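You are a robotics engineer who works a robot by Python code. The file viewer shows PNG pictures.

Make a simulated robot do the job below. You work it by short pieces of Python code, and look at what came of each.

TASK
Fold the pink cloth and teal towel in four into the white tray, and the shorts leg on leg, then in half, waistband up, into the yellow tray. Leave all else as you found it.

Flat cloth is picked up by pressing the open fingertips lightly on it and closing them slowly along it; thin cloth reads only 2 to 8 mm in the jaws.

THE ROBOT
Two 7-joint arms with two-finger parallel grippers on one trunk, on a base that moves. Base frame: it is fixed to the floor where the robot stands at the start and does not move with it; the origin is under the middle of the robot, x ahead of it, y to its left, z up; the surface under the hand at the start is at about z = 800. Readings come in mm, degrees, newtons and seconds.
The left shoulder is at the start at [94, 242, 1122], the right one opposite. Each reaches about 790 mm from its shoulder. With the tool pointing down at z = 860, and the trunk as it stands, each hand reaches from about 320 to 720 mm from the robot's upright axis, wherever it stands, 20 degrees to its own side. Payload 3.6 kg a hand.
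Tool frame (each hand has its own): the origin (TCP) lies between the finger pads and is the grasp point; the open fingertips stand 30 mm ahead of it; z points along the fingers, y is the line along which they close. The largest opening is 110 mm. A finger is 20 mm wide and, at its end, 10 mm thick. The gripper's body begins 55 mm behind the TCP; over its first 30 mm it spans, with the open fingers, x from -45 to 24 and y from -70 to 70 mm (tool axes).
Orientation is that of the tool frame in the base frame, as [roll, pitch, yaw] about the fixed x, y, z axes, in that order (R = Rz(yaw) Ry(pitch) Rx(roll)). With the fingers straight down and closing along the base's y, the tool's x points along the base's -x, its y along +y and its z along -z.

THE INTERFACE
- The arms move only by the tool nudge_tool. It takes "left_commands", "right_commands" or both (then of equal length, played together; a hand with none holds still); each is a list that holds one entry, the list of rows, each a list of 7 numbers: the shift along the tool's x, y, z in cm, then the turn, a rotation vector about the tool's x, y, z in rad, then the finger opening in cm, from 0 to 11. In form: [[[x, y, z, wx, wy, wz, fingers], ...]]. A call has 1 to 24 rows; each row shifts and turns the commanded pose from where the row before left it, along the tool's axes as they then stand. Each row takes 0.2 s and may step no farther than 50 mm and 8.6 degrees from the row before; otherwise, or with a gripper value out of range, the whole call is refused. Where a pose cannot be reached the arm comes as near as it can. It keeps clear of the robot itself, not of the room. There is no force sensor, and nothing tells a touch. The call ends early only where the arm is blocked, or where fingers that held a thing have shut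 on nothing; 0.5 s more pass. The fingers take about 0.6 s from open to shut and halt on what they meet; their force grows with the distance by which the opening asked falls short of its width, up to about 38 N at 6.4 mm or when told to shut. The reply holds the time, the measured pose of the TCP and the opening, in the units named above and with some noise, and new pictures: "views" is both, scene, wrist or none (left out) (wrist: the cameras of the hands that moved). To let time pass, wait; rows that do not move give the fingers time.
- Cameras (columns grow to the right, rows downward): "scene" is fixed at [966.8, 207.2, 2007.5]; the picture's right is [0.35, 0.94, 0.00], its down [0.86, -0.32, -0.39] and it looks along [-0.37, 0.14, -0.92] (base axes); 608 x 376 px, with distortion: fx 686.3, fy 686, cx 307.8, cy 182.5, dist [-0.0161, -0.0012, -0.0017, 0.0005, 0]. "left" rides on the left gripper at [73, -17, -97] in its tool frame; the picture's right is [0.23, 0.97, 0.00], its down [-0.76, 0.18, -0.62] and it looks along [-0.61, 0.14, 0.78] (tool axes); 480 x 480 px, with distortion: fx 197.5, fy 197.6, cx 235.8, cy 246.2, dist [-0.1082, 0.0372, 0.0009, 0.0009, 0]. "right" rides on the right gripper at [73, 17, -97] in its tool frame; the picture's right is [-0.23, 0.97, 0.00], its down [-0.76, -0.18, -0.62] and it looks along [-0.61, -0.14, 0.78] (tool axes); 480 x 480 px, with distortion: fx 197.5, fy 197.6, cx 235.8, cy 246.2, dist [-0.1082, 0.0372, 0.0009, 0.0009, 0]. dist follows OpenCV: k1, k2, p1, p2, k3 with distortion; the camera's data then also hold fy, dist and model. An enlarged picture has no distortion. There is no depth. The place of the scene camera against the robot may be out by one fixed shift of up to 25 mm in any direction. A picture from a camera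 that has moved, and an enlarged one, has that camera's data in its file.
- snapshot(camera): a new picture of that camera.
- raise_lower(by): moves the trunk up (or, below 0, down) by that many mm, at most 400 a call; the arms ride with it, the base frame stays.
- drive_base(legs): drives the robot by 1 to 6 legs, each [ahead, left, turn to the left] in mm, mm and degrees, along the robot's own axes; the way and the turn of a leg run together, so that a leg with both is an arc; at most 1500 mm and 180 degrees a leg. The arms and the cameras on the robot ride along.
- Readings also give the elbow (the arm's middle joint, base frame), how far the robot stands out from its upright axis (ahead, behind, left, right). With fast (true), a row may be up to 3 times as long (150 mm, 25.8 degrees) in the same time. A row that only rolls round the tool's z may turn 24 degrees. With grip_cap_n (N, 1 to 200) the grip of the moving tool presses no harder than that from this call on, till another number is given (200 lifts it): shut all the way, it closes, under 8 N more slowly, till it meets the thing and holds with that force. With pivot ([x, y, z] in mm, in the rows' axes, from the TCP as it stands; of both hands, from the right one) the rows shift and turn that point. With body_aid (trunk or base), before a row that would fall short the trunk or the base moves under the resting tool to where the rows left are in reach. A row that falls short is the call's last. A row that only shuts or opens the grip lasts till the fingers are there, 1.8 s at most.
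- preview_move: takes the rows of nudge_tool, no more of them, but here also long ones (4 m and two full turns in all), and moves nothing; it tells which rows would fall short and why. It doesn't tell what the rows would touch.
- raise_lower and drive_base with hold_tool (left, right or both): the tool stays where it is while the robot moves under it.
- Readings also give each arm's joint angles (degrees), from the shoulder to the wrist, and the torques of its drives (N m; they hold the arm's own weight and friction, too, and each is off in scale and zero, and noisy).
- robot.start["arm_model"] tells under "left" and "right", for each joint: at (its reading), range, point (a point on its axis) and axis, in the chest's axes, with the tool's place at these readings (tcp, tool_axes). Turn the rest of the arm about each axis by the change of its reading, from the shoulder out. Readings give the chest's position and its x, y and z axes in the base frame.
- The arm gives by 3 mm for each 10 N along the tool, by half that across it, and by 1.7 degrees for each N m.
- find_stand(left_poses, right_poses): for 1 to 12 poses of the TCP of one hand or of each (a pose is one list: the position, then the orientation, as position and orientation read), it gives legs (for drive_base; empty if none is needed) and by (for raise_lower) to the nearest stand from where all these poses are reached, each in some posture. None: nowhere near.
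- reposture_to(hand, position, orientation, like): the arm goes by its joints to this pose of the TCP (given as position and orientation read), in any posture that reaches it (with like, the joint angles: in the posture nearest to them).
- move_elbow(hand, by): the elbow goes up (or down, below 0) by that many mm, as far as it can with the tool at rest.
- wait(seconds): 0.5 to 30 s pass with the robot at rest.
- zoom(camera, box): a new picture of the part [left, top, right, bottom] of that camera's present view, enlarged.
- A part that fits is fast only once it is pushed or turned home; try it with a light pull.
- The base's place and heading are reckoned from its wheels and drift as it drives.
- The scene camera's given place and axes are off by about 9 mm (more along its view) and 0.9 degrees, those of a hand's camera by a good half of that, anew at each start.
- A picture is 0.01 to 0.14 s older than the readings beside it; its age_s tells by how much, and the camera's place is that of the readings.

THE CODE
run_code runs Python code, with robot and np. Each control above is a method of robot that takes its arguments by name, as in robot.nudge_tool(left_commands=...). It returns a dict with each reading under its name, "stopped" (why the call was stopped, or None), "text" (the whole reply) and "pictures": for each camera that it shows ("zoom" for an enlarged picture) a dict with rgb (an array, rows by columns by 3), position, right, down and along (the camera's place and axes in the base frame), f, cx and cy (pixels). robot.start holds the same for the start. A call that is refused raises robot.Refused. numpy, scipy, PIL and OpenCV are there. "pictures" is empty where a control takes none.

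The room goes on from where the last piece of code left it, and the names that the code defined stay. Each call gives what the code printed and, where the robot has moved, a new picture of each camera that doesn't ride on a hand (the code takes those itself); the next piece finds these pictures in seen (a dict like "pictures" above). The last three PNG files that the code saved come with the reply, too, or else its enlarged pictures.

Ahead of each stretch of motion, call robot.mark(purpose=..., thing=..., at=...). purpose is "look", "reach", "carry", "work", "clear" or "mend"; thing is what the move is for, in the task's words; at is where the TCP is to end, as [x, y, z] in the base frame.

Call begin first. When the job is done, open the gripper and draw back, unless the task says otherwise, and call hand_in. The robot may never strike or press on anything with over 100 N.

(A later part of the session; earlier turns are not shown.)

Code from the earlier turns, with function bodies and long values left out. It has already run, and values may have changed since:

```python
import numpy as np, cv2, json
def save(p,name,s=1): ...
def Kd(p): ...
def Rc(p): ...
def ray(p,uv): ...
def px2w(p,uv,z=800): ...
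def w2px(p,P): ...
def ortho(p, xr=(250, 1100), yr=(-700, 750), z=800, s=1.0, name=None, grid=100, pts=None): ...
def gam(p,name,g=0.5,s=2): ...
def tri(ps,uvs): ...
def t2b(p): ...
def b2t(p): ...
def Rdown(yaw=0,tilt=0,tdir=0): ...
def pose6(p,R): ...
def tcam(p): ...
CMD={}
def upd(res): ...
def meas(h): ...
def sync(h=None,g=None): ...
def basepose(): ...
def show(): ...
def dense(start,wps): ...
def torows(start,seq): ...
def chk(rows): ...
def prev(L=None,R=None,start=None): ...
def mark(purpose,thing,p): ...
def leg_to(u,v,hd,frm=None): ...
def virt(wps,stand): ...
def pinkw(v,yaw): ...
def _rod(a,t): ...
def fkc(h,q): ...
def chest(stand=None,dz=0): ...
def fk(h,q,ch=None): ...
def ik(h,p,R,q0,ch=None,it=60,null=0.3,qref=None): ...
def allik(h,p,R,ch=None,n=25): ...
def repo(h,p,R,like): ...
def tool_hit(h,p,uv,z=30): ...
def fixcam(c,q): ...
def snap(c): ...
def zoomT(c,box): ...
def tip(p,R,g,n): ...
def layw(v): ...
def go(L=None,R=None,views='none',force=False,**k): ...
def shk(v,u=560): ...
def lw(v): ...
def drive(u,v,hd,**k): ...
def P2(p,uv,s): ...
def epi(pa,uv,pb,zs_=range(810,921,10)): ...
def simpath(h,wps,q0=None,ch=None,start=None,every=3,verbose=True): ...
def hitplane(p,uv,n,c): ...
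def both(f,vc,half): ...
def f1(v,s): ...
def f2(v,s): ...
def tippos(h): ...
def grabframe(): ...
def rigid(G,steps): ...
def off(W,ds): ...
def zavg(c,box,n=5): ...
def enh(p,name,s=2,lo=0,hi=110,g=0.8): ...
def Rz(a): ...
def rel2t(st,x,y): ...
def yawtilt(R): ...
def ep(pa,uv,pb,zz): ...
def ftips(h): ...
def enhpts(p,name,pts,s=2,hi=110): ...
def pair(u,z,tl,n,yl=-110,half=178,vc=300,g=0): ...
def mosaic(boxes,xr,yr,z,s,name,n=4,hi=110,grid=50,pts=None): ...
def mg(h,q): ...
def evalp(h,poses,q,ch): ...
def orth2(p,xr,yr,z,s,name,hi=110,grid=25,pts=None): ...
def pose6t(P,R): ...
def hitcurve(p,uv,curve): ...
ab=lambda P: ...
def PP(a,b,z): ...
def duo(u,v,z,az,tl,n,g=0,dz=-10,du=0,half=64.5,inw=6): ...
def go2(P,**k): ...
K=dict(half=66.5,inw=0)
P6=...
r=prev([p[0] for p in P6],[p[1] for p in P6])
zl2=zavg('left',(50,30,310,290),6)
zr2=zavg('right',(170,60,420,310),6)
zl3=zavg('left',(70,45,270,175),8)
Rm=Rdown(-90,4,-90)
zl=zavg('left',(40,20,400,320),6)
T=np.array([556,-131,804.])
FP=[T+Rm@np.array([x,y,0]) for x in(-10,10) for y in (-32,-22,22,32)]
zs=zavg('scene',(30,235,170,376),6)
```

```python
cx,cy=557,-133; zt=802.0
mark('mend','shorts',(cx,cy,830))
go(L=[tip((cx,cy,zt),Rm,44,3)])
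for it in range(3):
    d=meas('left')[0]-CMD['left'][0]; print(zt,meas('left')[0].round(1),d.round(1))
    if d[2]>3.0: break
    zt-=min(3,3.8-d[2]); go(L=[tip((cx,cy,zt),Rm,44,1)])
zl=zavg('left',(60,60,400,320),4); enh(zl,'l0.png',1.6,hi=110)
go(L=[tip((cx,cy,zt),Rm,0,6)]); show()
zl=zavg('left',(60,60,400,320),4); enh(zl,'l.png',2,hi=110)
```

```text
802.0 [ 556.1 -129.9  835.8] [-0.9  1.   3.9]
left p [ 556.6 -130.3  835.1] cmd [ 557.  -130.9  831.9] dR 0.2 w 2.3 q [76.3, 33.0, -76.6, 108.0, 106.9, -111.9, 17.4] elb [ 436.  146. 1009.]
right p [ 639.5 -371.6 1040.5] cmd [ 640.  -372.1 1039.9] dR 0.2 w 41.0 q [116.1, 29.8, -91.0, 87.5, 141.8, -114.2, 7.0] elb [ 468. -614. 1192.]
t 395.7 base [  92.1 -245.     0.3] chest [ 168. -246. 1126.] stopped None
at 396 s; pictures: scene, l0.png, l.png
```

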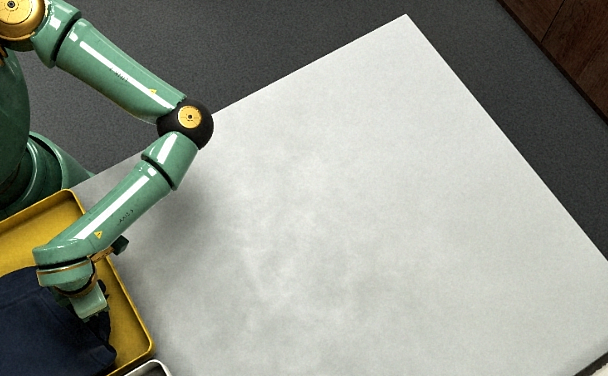

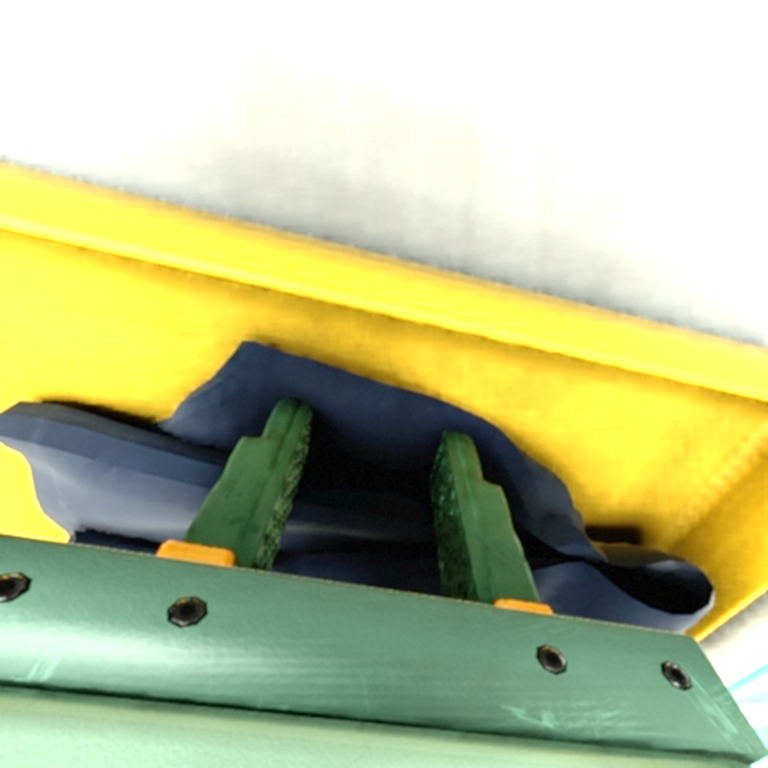

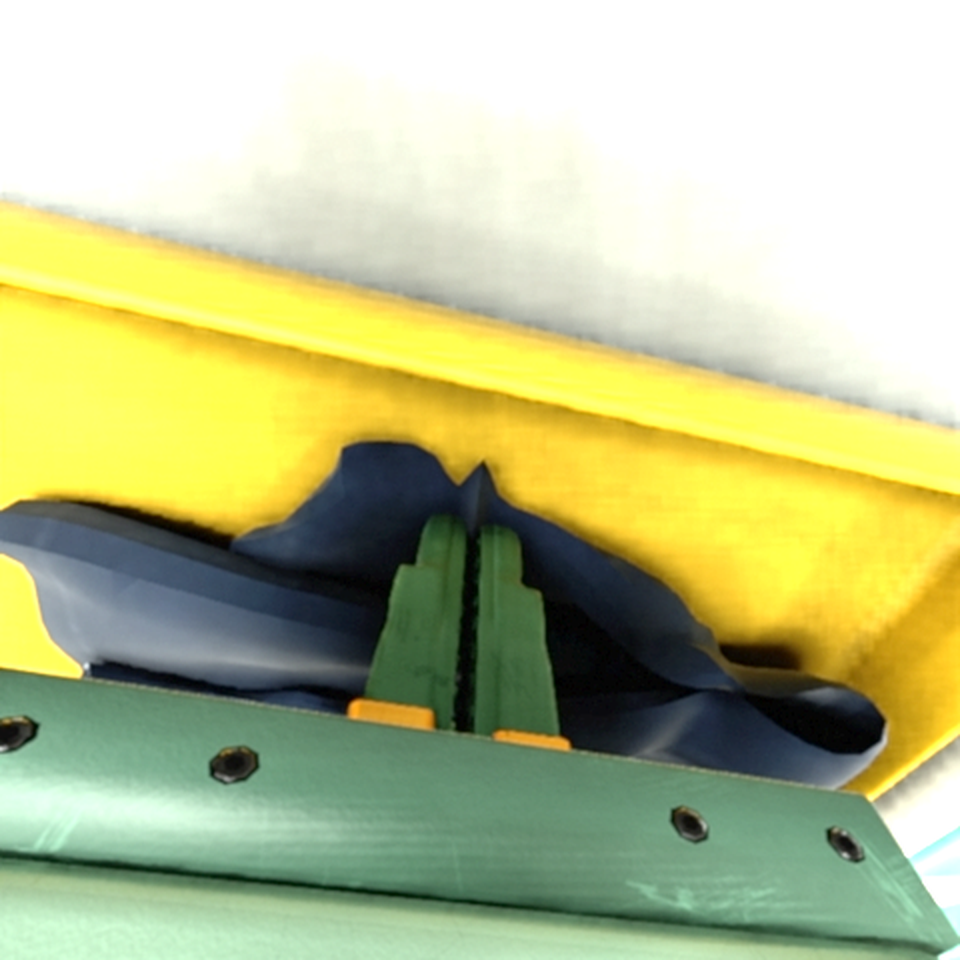

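```python
mark('mend','shorts',(565,-150,892))
go(L=[tip((559,-137,830),Rm,0,2),tip((565,-152,862),Rm,0,3)]); show()
zl=zavg('left',(0,30,400,320),4); enh(zl,'l.png',2,hi=110)
zr=zavg('right',(200,130,400,290),4); enh(zr,'r.png',2,hi=110)
zs=zavg('scene',(30,235,170,376),4); enh(zs,'z.png',2,hi=110)
```

```text
left p [ 564.  -148.8  892.1] cmd [ 565.  -149.9  891.9] dR 0.3 w 2.3 q [84.7, 29.9, -76.2, 107.3, 117.5, -117.3, 23.3] elb [ 457.  130. 1044.]
right p [ 640.  -371.3 1040.3] cmd [ 640.  -372.1 1039.9] dR 0.2 w 41.0 q [116.2, 29.8, -91.0, 87.6, 141.9, -114.2, 7.1] elb [ 468. -614. 1192.]
t 397.2 base [  92.  -245.     0.3] chest [ 169. -246. 1126.] stopped None
at 397 s; pictures: scene, l.png, r.png, z.png
```

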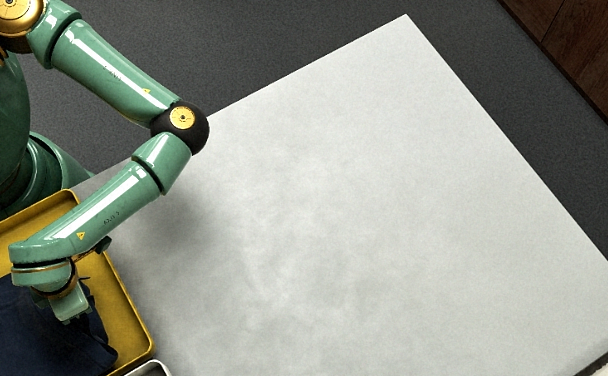

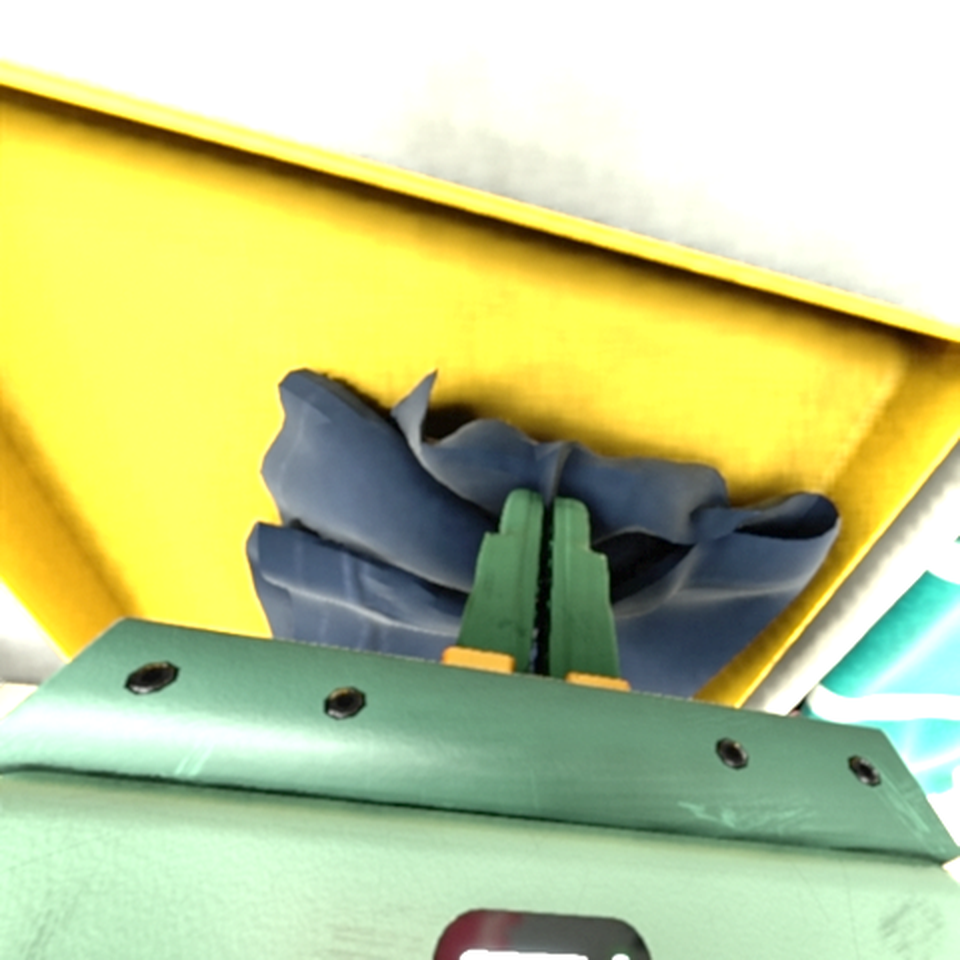

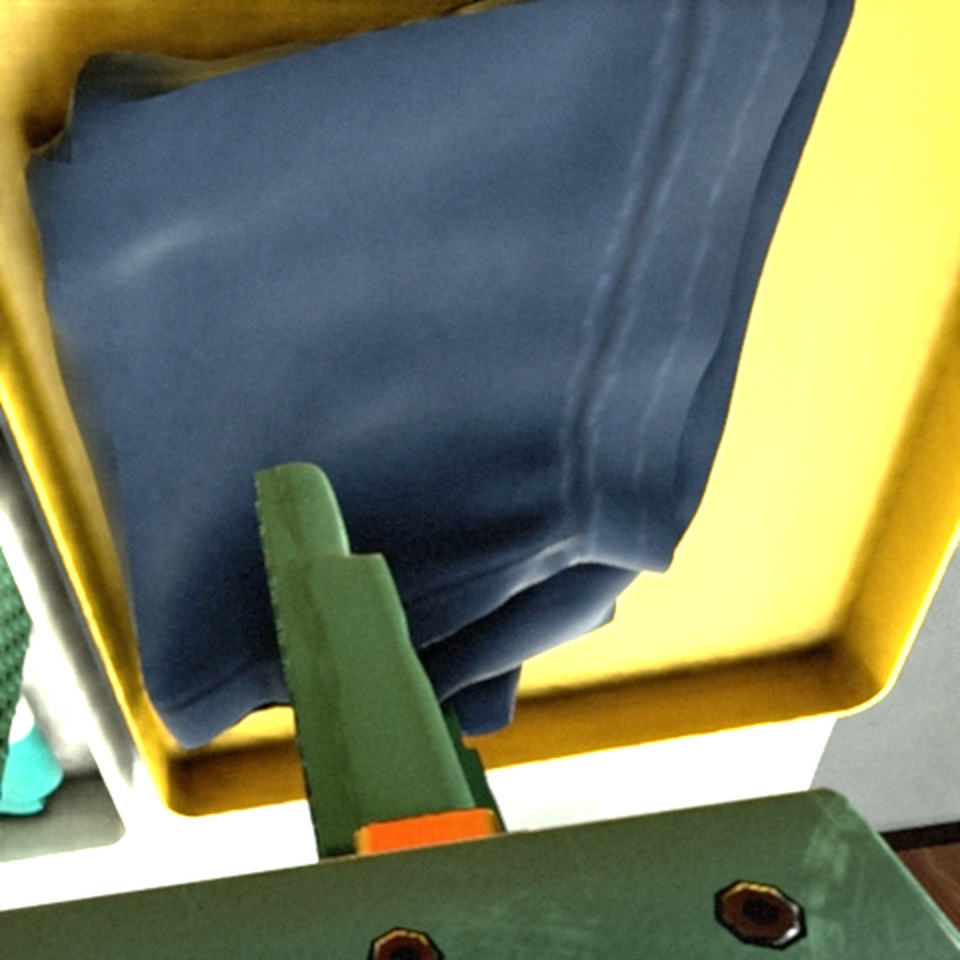

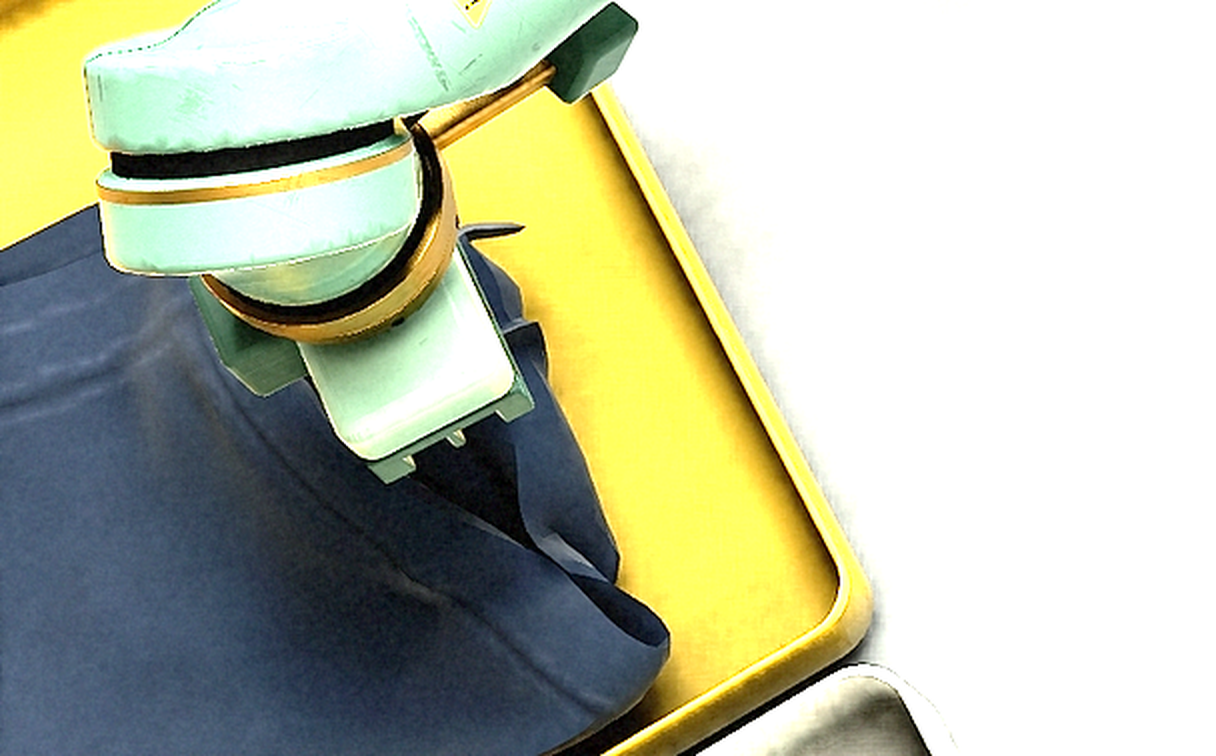

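```python
mark('mend','shorts',(577,-157,910))
go(L=[tip((577,-159,880),Rm,0,3)]); show()
zl=zavg('left',(0,30,400,320),4); enh(zl,'l.png',2,hi=110)
zr=zavg('right',(200,130,400,290),4); enh(zr,'r.png',2,hi=110)
zs=zavg('scene',(30,235,170,376),4); enh(zs,'z.png',2,hi=110)
```

```text
left p [ 576.5 -155.8  909.8] cmd [ 577.  -156.9  909.9] dR 0.3 w 2.3 q [87.6, 28.0, -76.1, 104.0, 120.4, -118.4, 22.9] elb [ 465.  121. 1057.]
right p [ 640.1 -371.5 1040.3] cmd [ 640.  -372.1 1039.9] dR 0.2 w 41.0 q [116.2, 29.8, -91.0, 87.6, 141.9, -114.2, 7.1] elb [ 468. -614. 1191.]
t 398.2 base [  92.  -245.     0.3] chest [ 169. -246. 1126.] stopped None
at 398 s; pictures: scene, l.png, r.png, z.png
```

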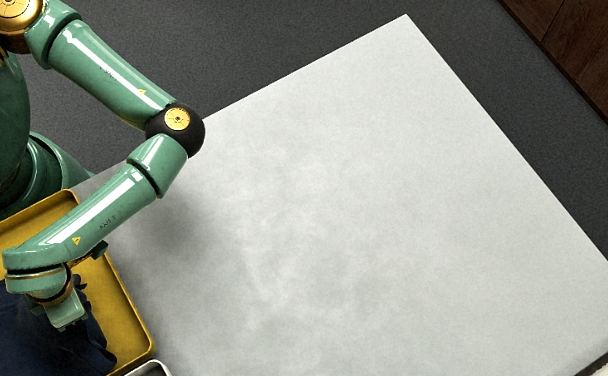

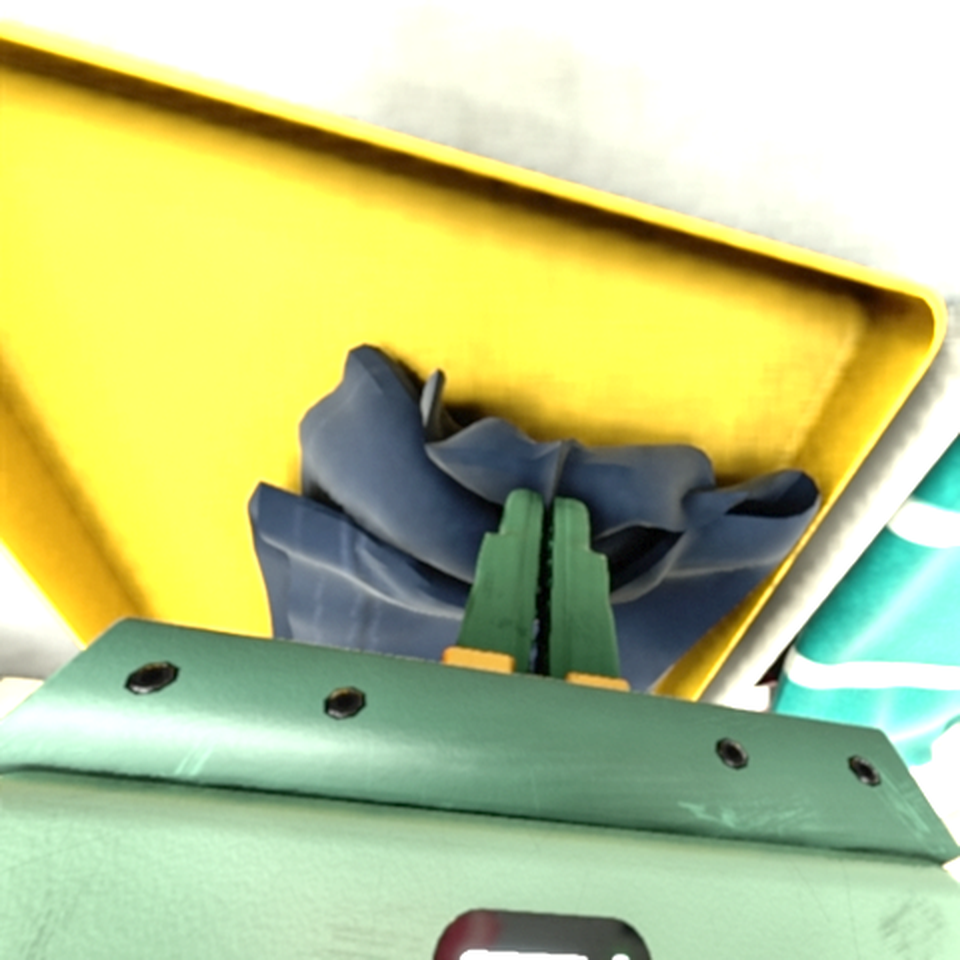

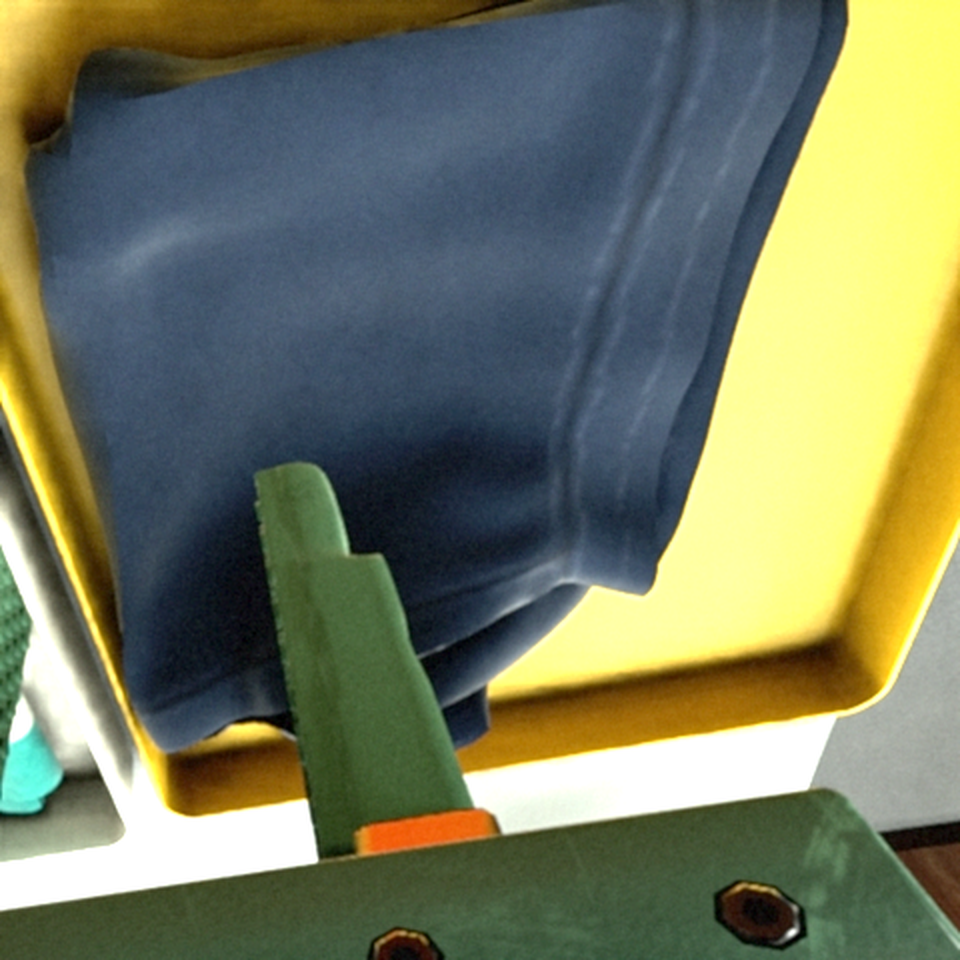

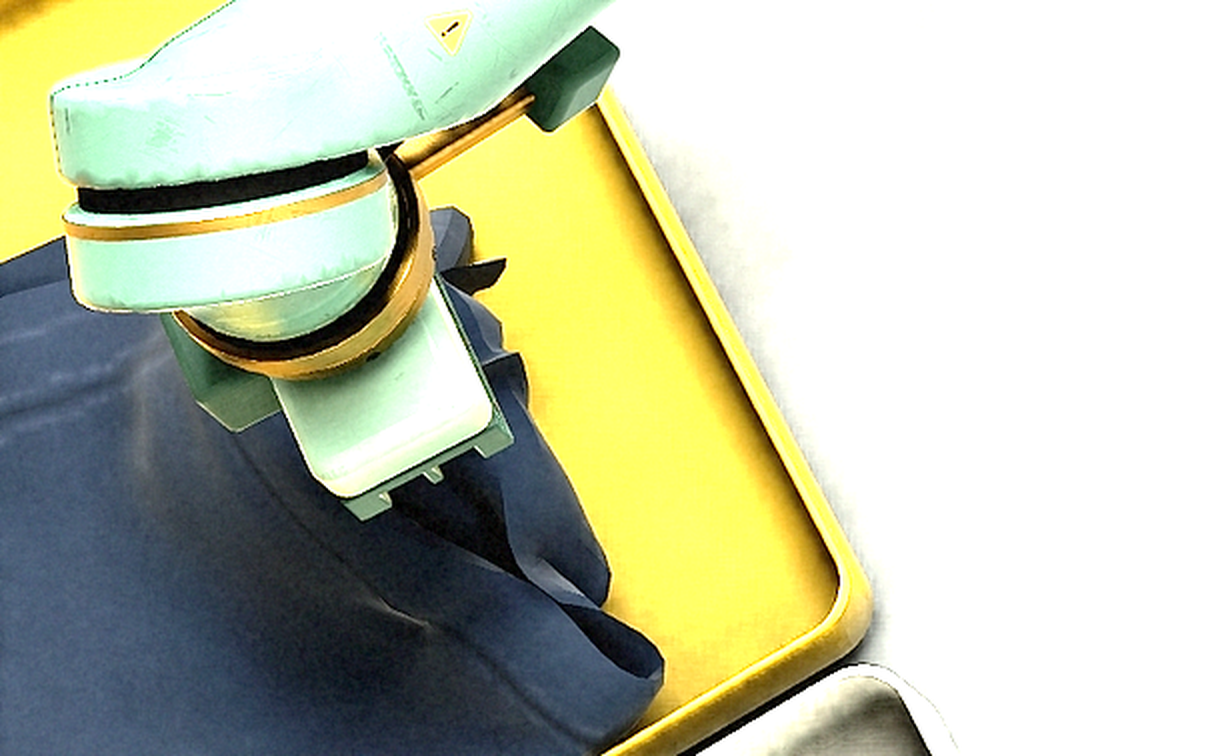

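```python
mark('mend','shorts',(606,-146,868))
go(L=[tip((598,-154,864),Rm,0,2),tip((608,-147,840),Rm,0,2)]); show()
zl=zavg('left',(0,30,400,320),4); enh(zl,'l.png',2,hi=110)
zr=zavg('right',(200,130,400,290),4); enh(zr,'r.png',2,hi=110)
zs=zavg('scene',(30,235,170,376),4); enh(zs,'z.png',2,hi=110)
```

```text
left p [ 607.8 -143.4  869.4] cmd [ 608.  -144.9  869.9] dR 0.3 w 2.3 q [81.9, 27.1, -74.3, 95.9, 113.1, -115.6, 13.1] elb [ 459.  117. 1030.]
right p [ 640.  -371.3 1040.3] cmd [ 640.  -372.1 1039.9] dR 0.2 w 41.0 q [116.2, 29.8, -90.9, 87.6, 141.9, -114.2, 7.1] elb [ 468. -614. 1191.]
t 399.7 base [  92.  -245.     0.3] chest [ 169. -246. 1126.] stopped None
at 400 s; pictures: scene, l.png, r.png, z.png
```

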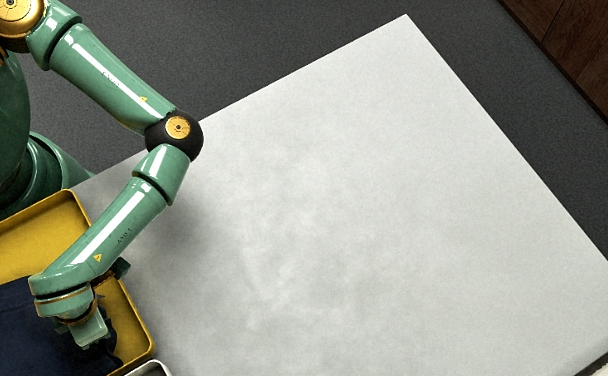

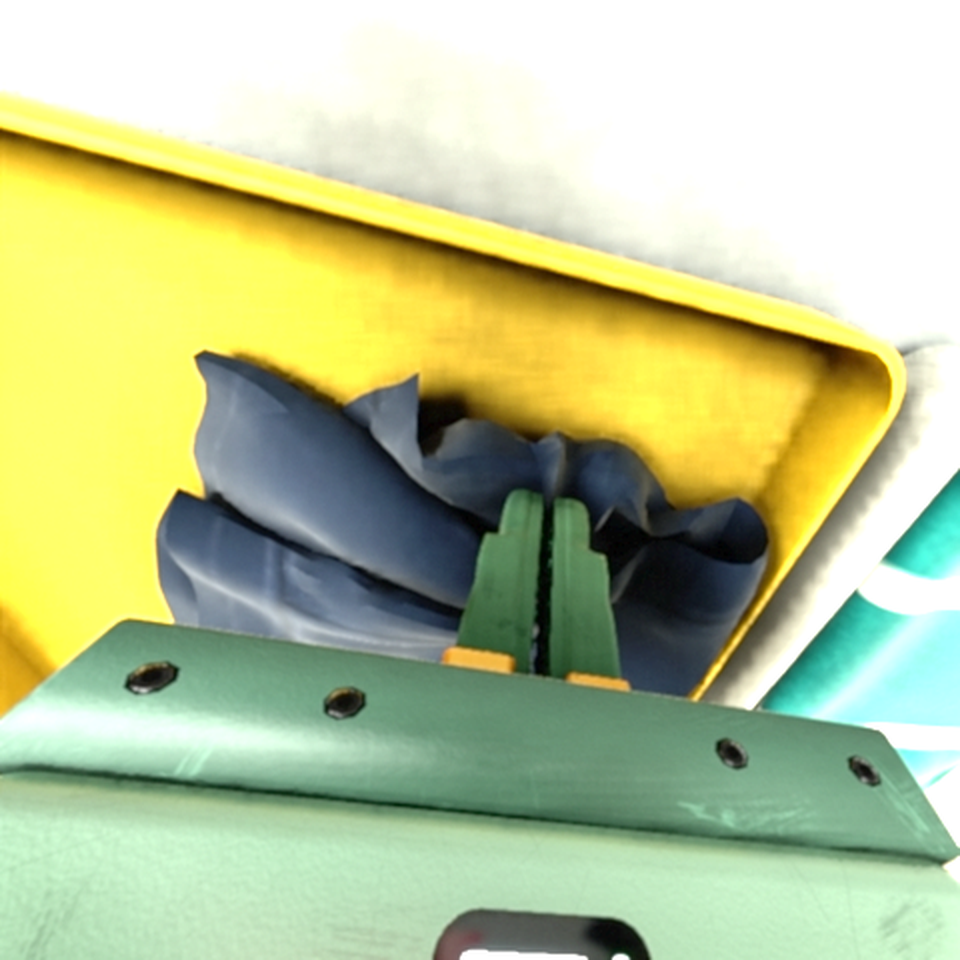

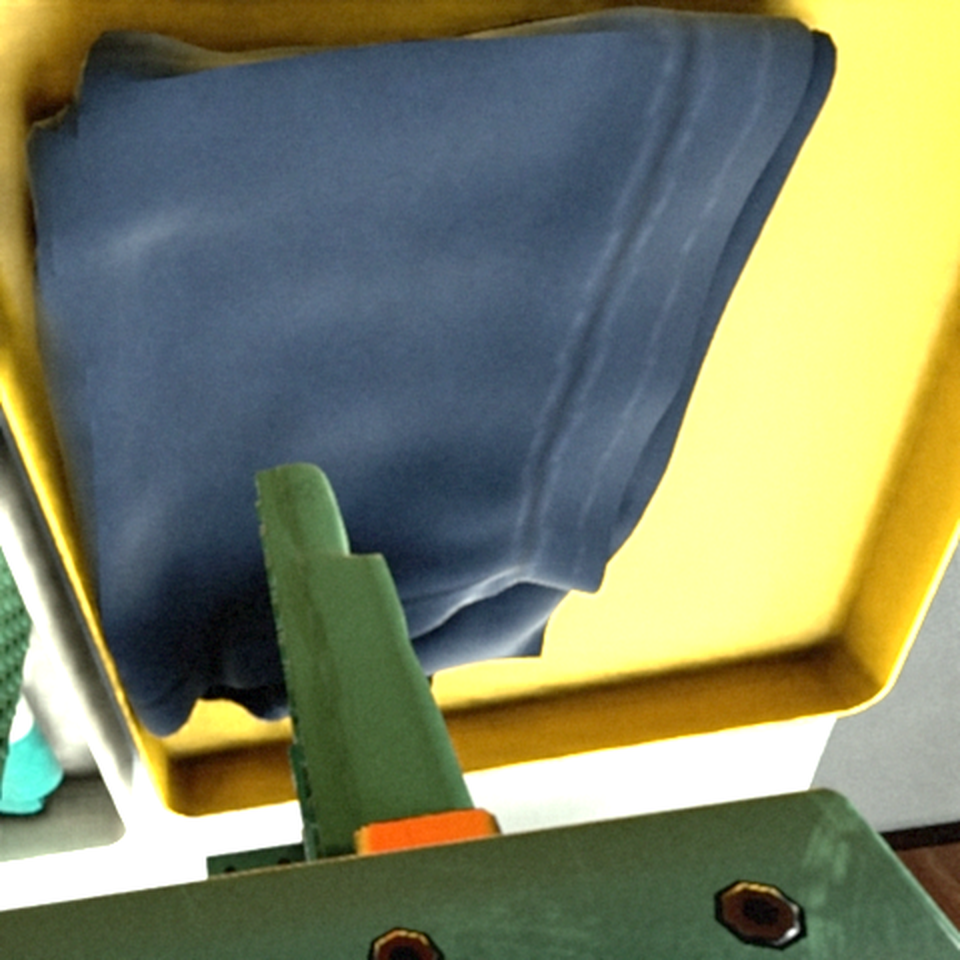

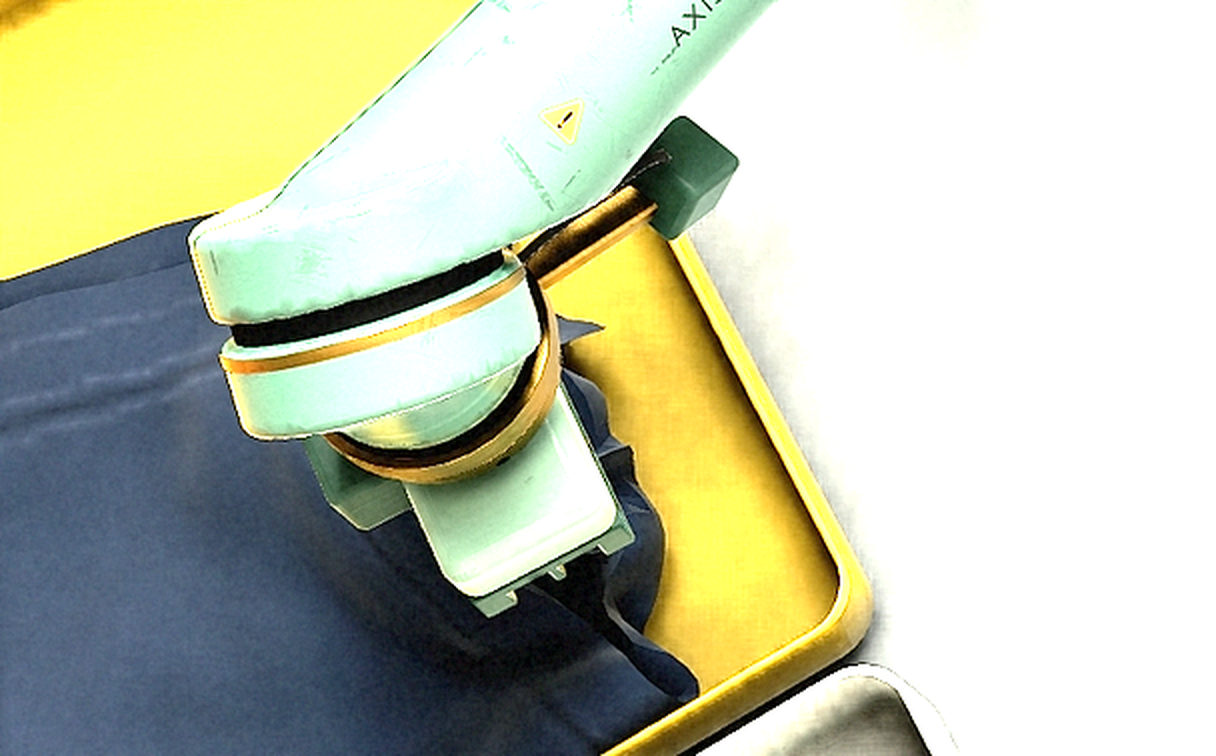

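```python
mark('mend','shorts',(550,-130,843))
go(L=[tip((596,-139,822),Rm,0,2),tip((550,-132,813),Rm,0,5)]); show()
zl=zavg('left',(0,30,400,320),4); enh(zl,'l.png',2,hi=110)
zr=zavg('right',(170,60,420,310),4); enh(zr,'r.png',2,hi=110)
zs=zavg('scene',(30,235,170,376),4); enh(zs,'z.png',2,hi=110)
```

```text
left p [ 549.5 -128.6  843.1] cmd [ 550.  -129.9  842.9] dR 0.2 w 2.3 q [77.4, 34.0, -76.9, 110.4, 108.6, -112.6, 19.4] elb [ 436.  150. 1014.]
right p [ 640.  -371.4 1040.3] cmd [ 640.  -372.1 1039.9] dR 0.2 w 41.0 q [116.2, 29.8, -90.9, 87.6, 141.9, -114.2, 7.0] elb [ 468. -614. 1191.]
t 401.5 base [  92.  -245.     0.3] chest [ 169. -246. 1126.] stopped None
at 402 s; pictures: scene, l.png, r.png, z.png
```

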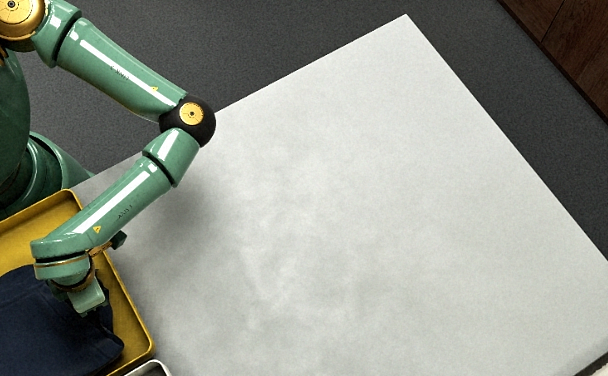

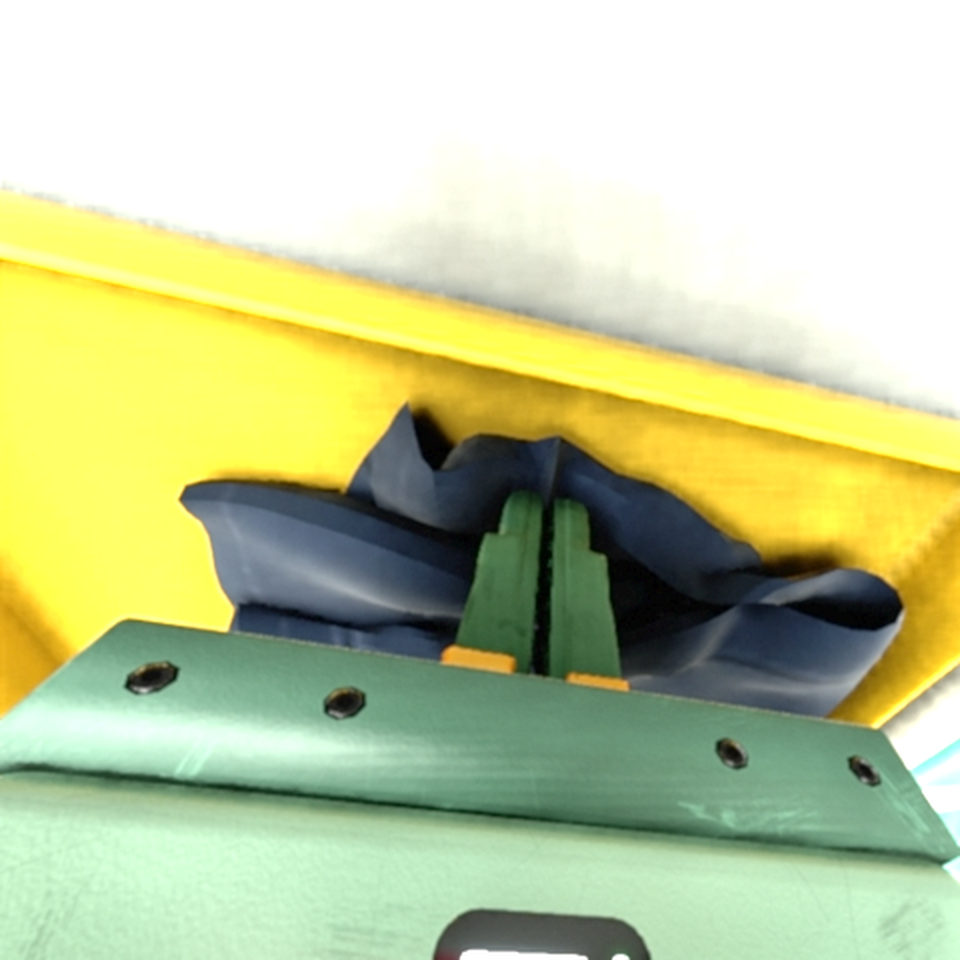

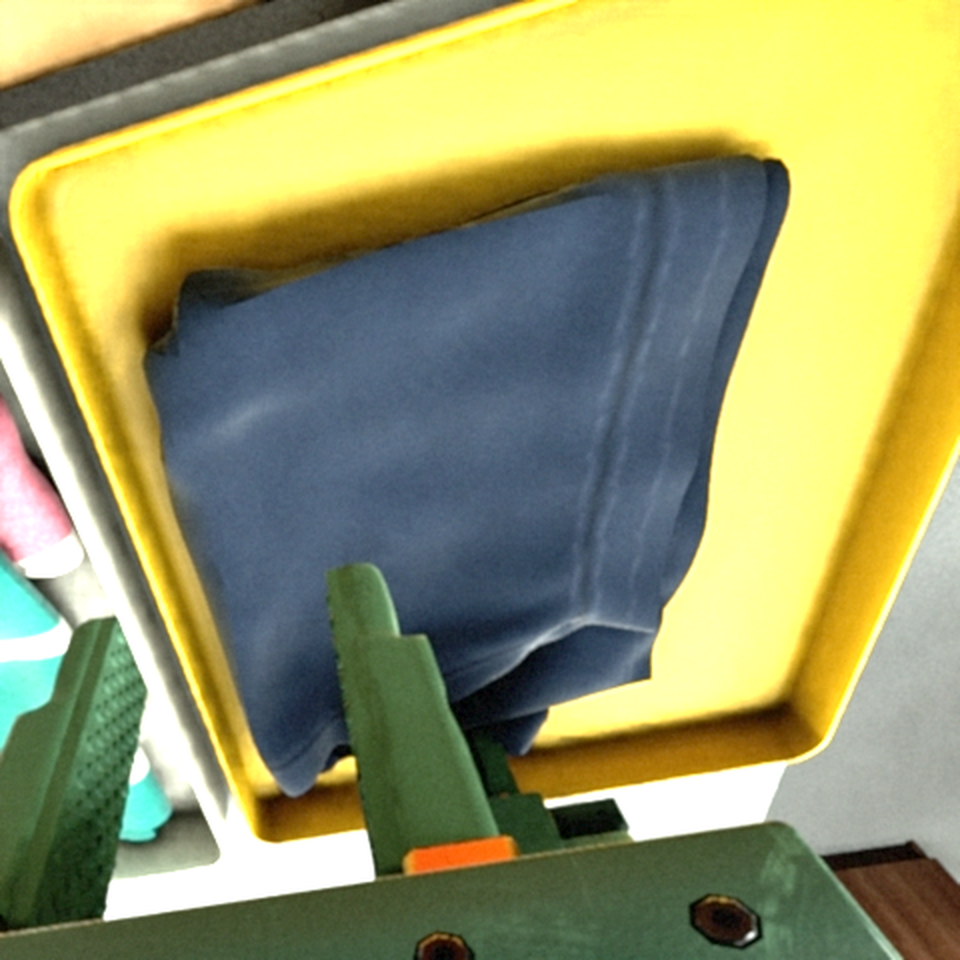

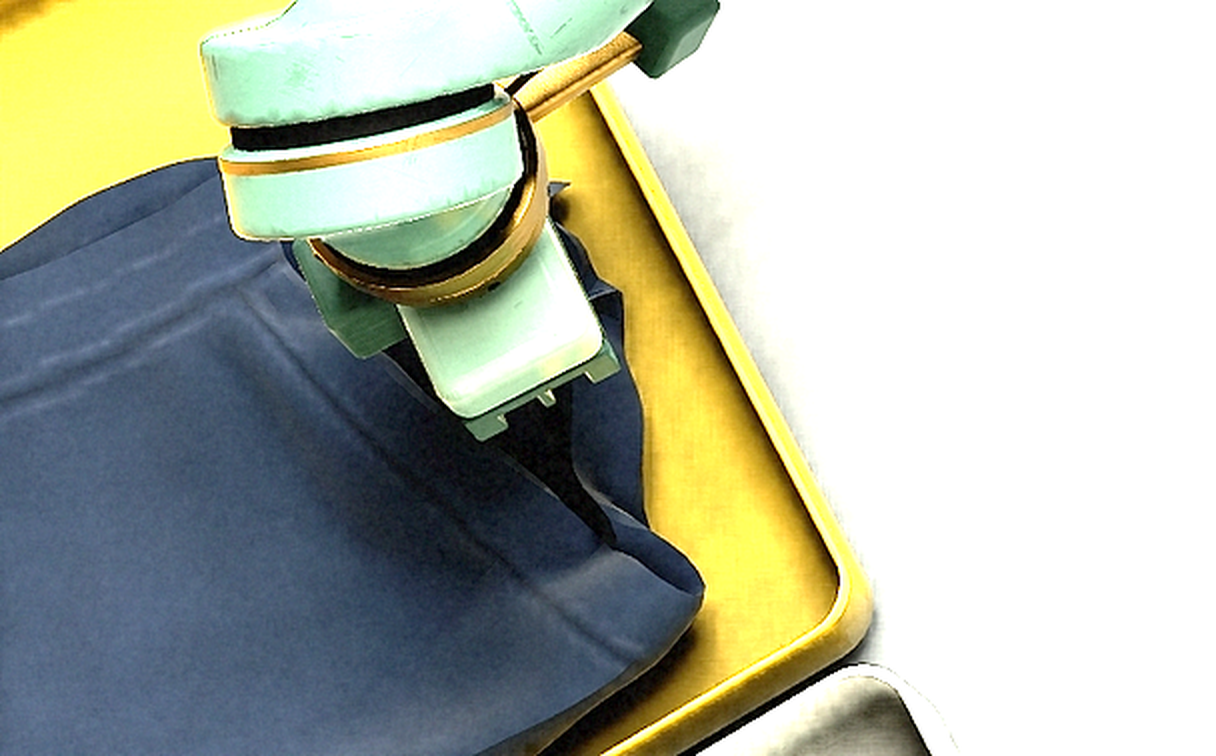

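```python
show()
import inspect
a=zavg('right',(170,60,420,310),3); enh(a,'r.png',2)
b=snap('left'); enh(b,'l.png',2)
```

```text
left p [ 549.5 -128.6  843.1] cmd [ 550.  -129.9  842.9] dR 0.2 w 2.3 q [77.4, 34.0, -76.9, 110.4, 108.6, -112.6, 19.4] elb [ 436.  150. 1014.]
right p [ 640.  -371.4 1040.3] cmd [ 640.  -372.1 1039.9] dR 0.2 w 41.0 q [116.2, 29.8, -90.9, 87.6, 141.9, -114.2, 7.0] elb [ 468. -614. 1191.]
t 401.5 base [  92.  -245.     0.3] chest [ 169. -246. 1126.] stopped None
at 402 s; pictures: r.png, l.png
```

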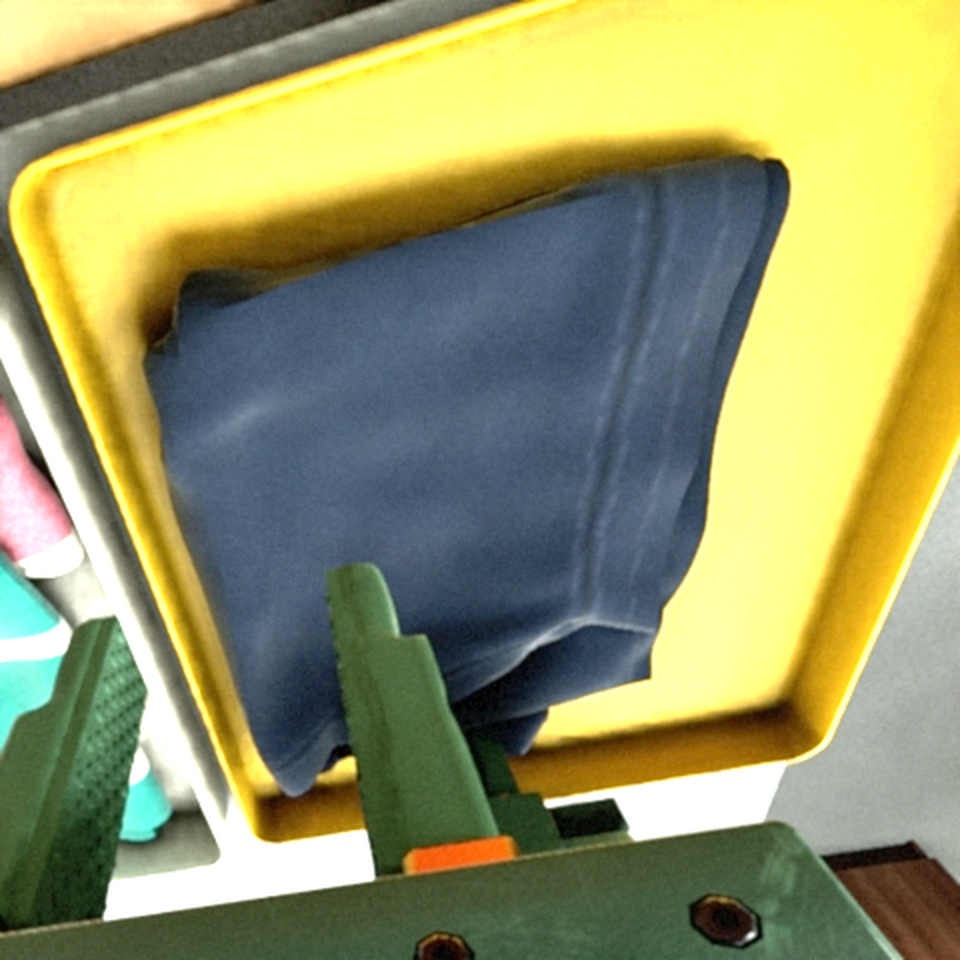

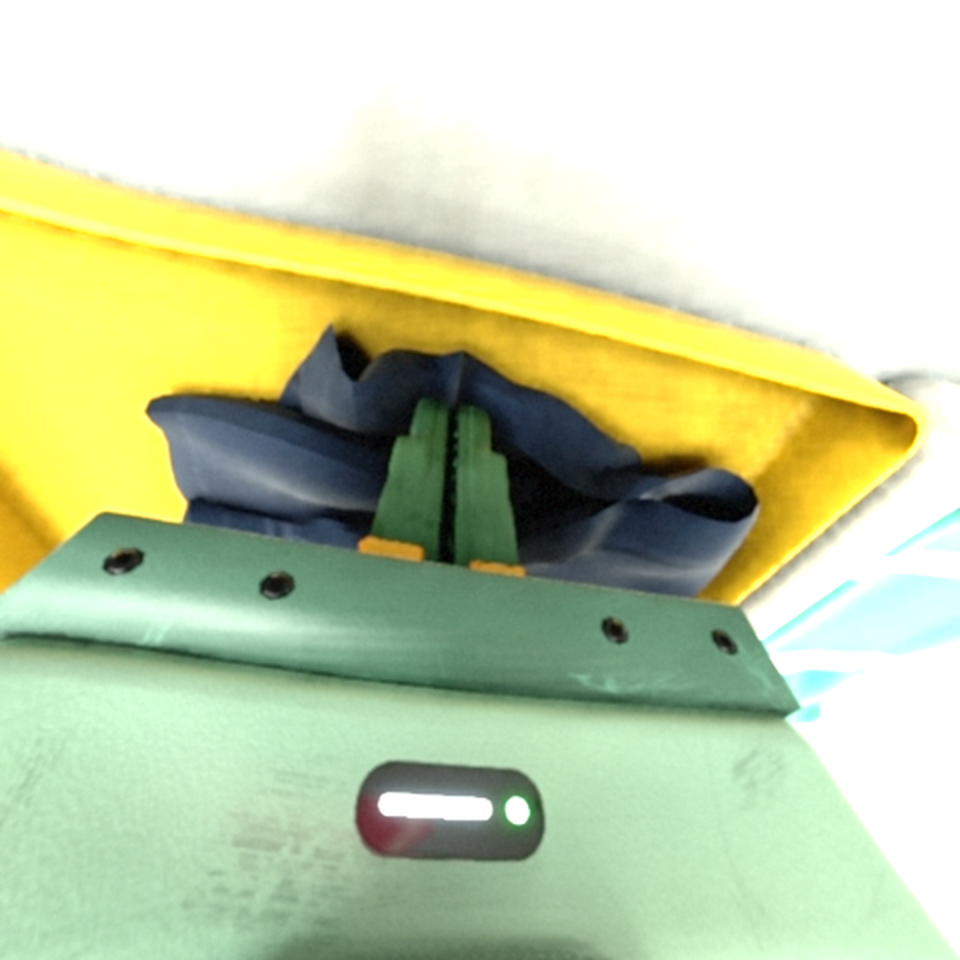

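```python
Rm=Rdown(-90,4,-90)
mark('clear','shorts',(550,-132,838))
go(L=[tip((550,-132,808),Rm,0,1),tip((550,-132,808),Rm,20,2),tip((549,-132,808),Rm,44,3)])
show()
b=zavg('left',(60,100,400,320),3); enh(b,'l.png',1)
```

```text
left p [ 548.8 -128.7  837.8] cmd [ 549.  -129.9  837.9] dR 0.1 w 44.1 q [76.6, 34.0, -76.9, 110.2, 107.6, -112.0, 18.8] elb [ 434.  150. 1010.]
right p [ 639.9 -371.4 1040.3] cmd [ 640.  -372.1 1039.9] dR 0.2 w 41.0 q [116.2, 29.8, -90.9, 87.6, 141.9, -114.2, 7.0] elb [ 468. -614. 1191.]
t 403.4 base [  92.  -245.     0.3] chest [ 169. -246. 1126.] stopped None
at 403 s; pictures: scene, l.png
```

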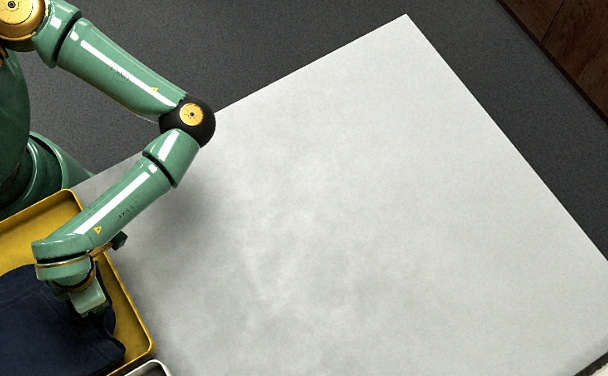

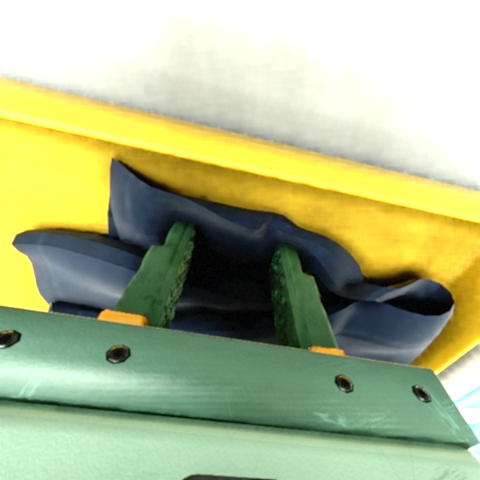

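```python
mark('clear','shorts',(600,-160,1030))
go(L=[tip((549,-129,830),Rm,44,2),tip((549,-126,900),Rm,44,3),tip((600,-160,1000),Rm,44,5)])
show()
b=zavg('left',(50,30,330,310),4); enh(b,'l.png',2)
a=zavg('right',(170,60,420,310),4); enh(a,'r.png',2)
```

```text
left p [ 600.1 -156.6 1029.9] cmd [ 600.  -157.9 1029.9] dR 0.3 w 44.1 q [105.2, 25.3, -76.2, 94.9, 140.6, -126.4, 25.1] elb [ 478.  107. 1144.]
right p [ 639.9 -371.3 1040.3] cmd [ 640.  -372.1 1039.9] dR 0.2 w 41.0 q [116.3, 29.8, -91.0, 87.6, 142.0, -114.3, 7.1] elb [ 468. -614. 1191.]
t 405.9 base [  92.  -245.     0.3] chest [ 169. -246. 1125.] stopped None
at 406 s; pictures: scene, l.png, r.png
```

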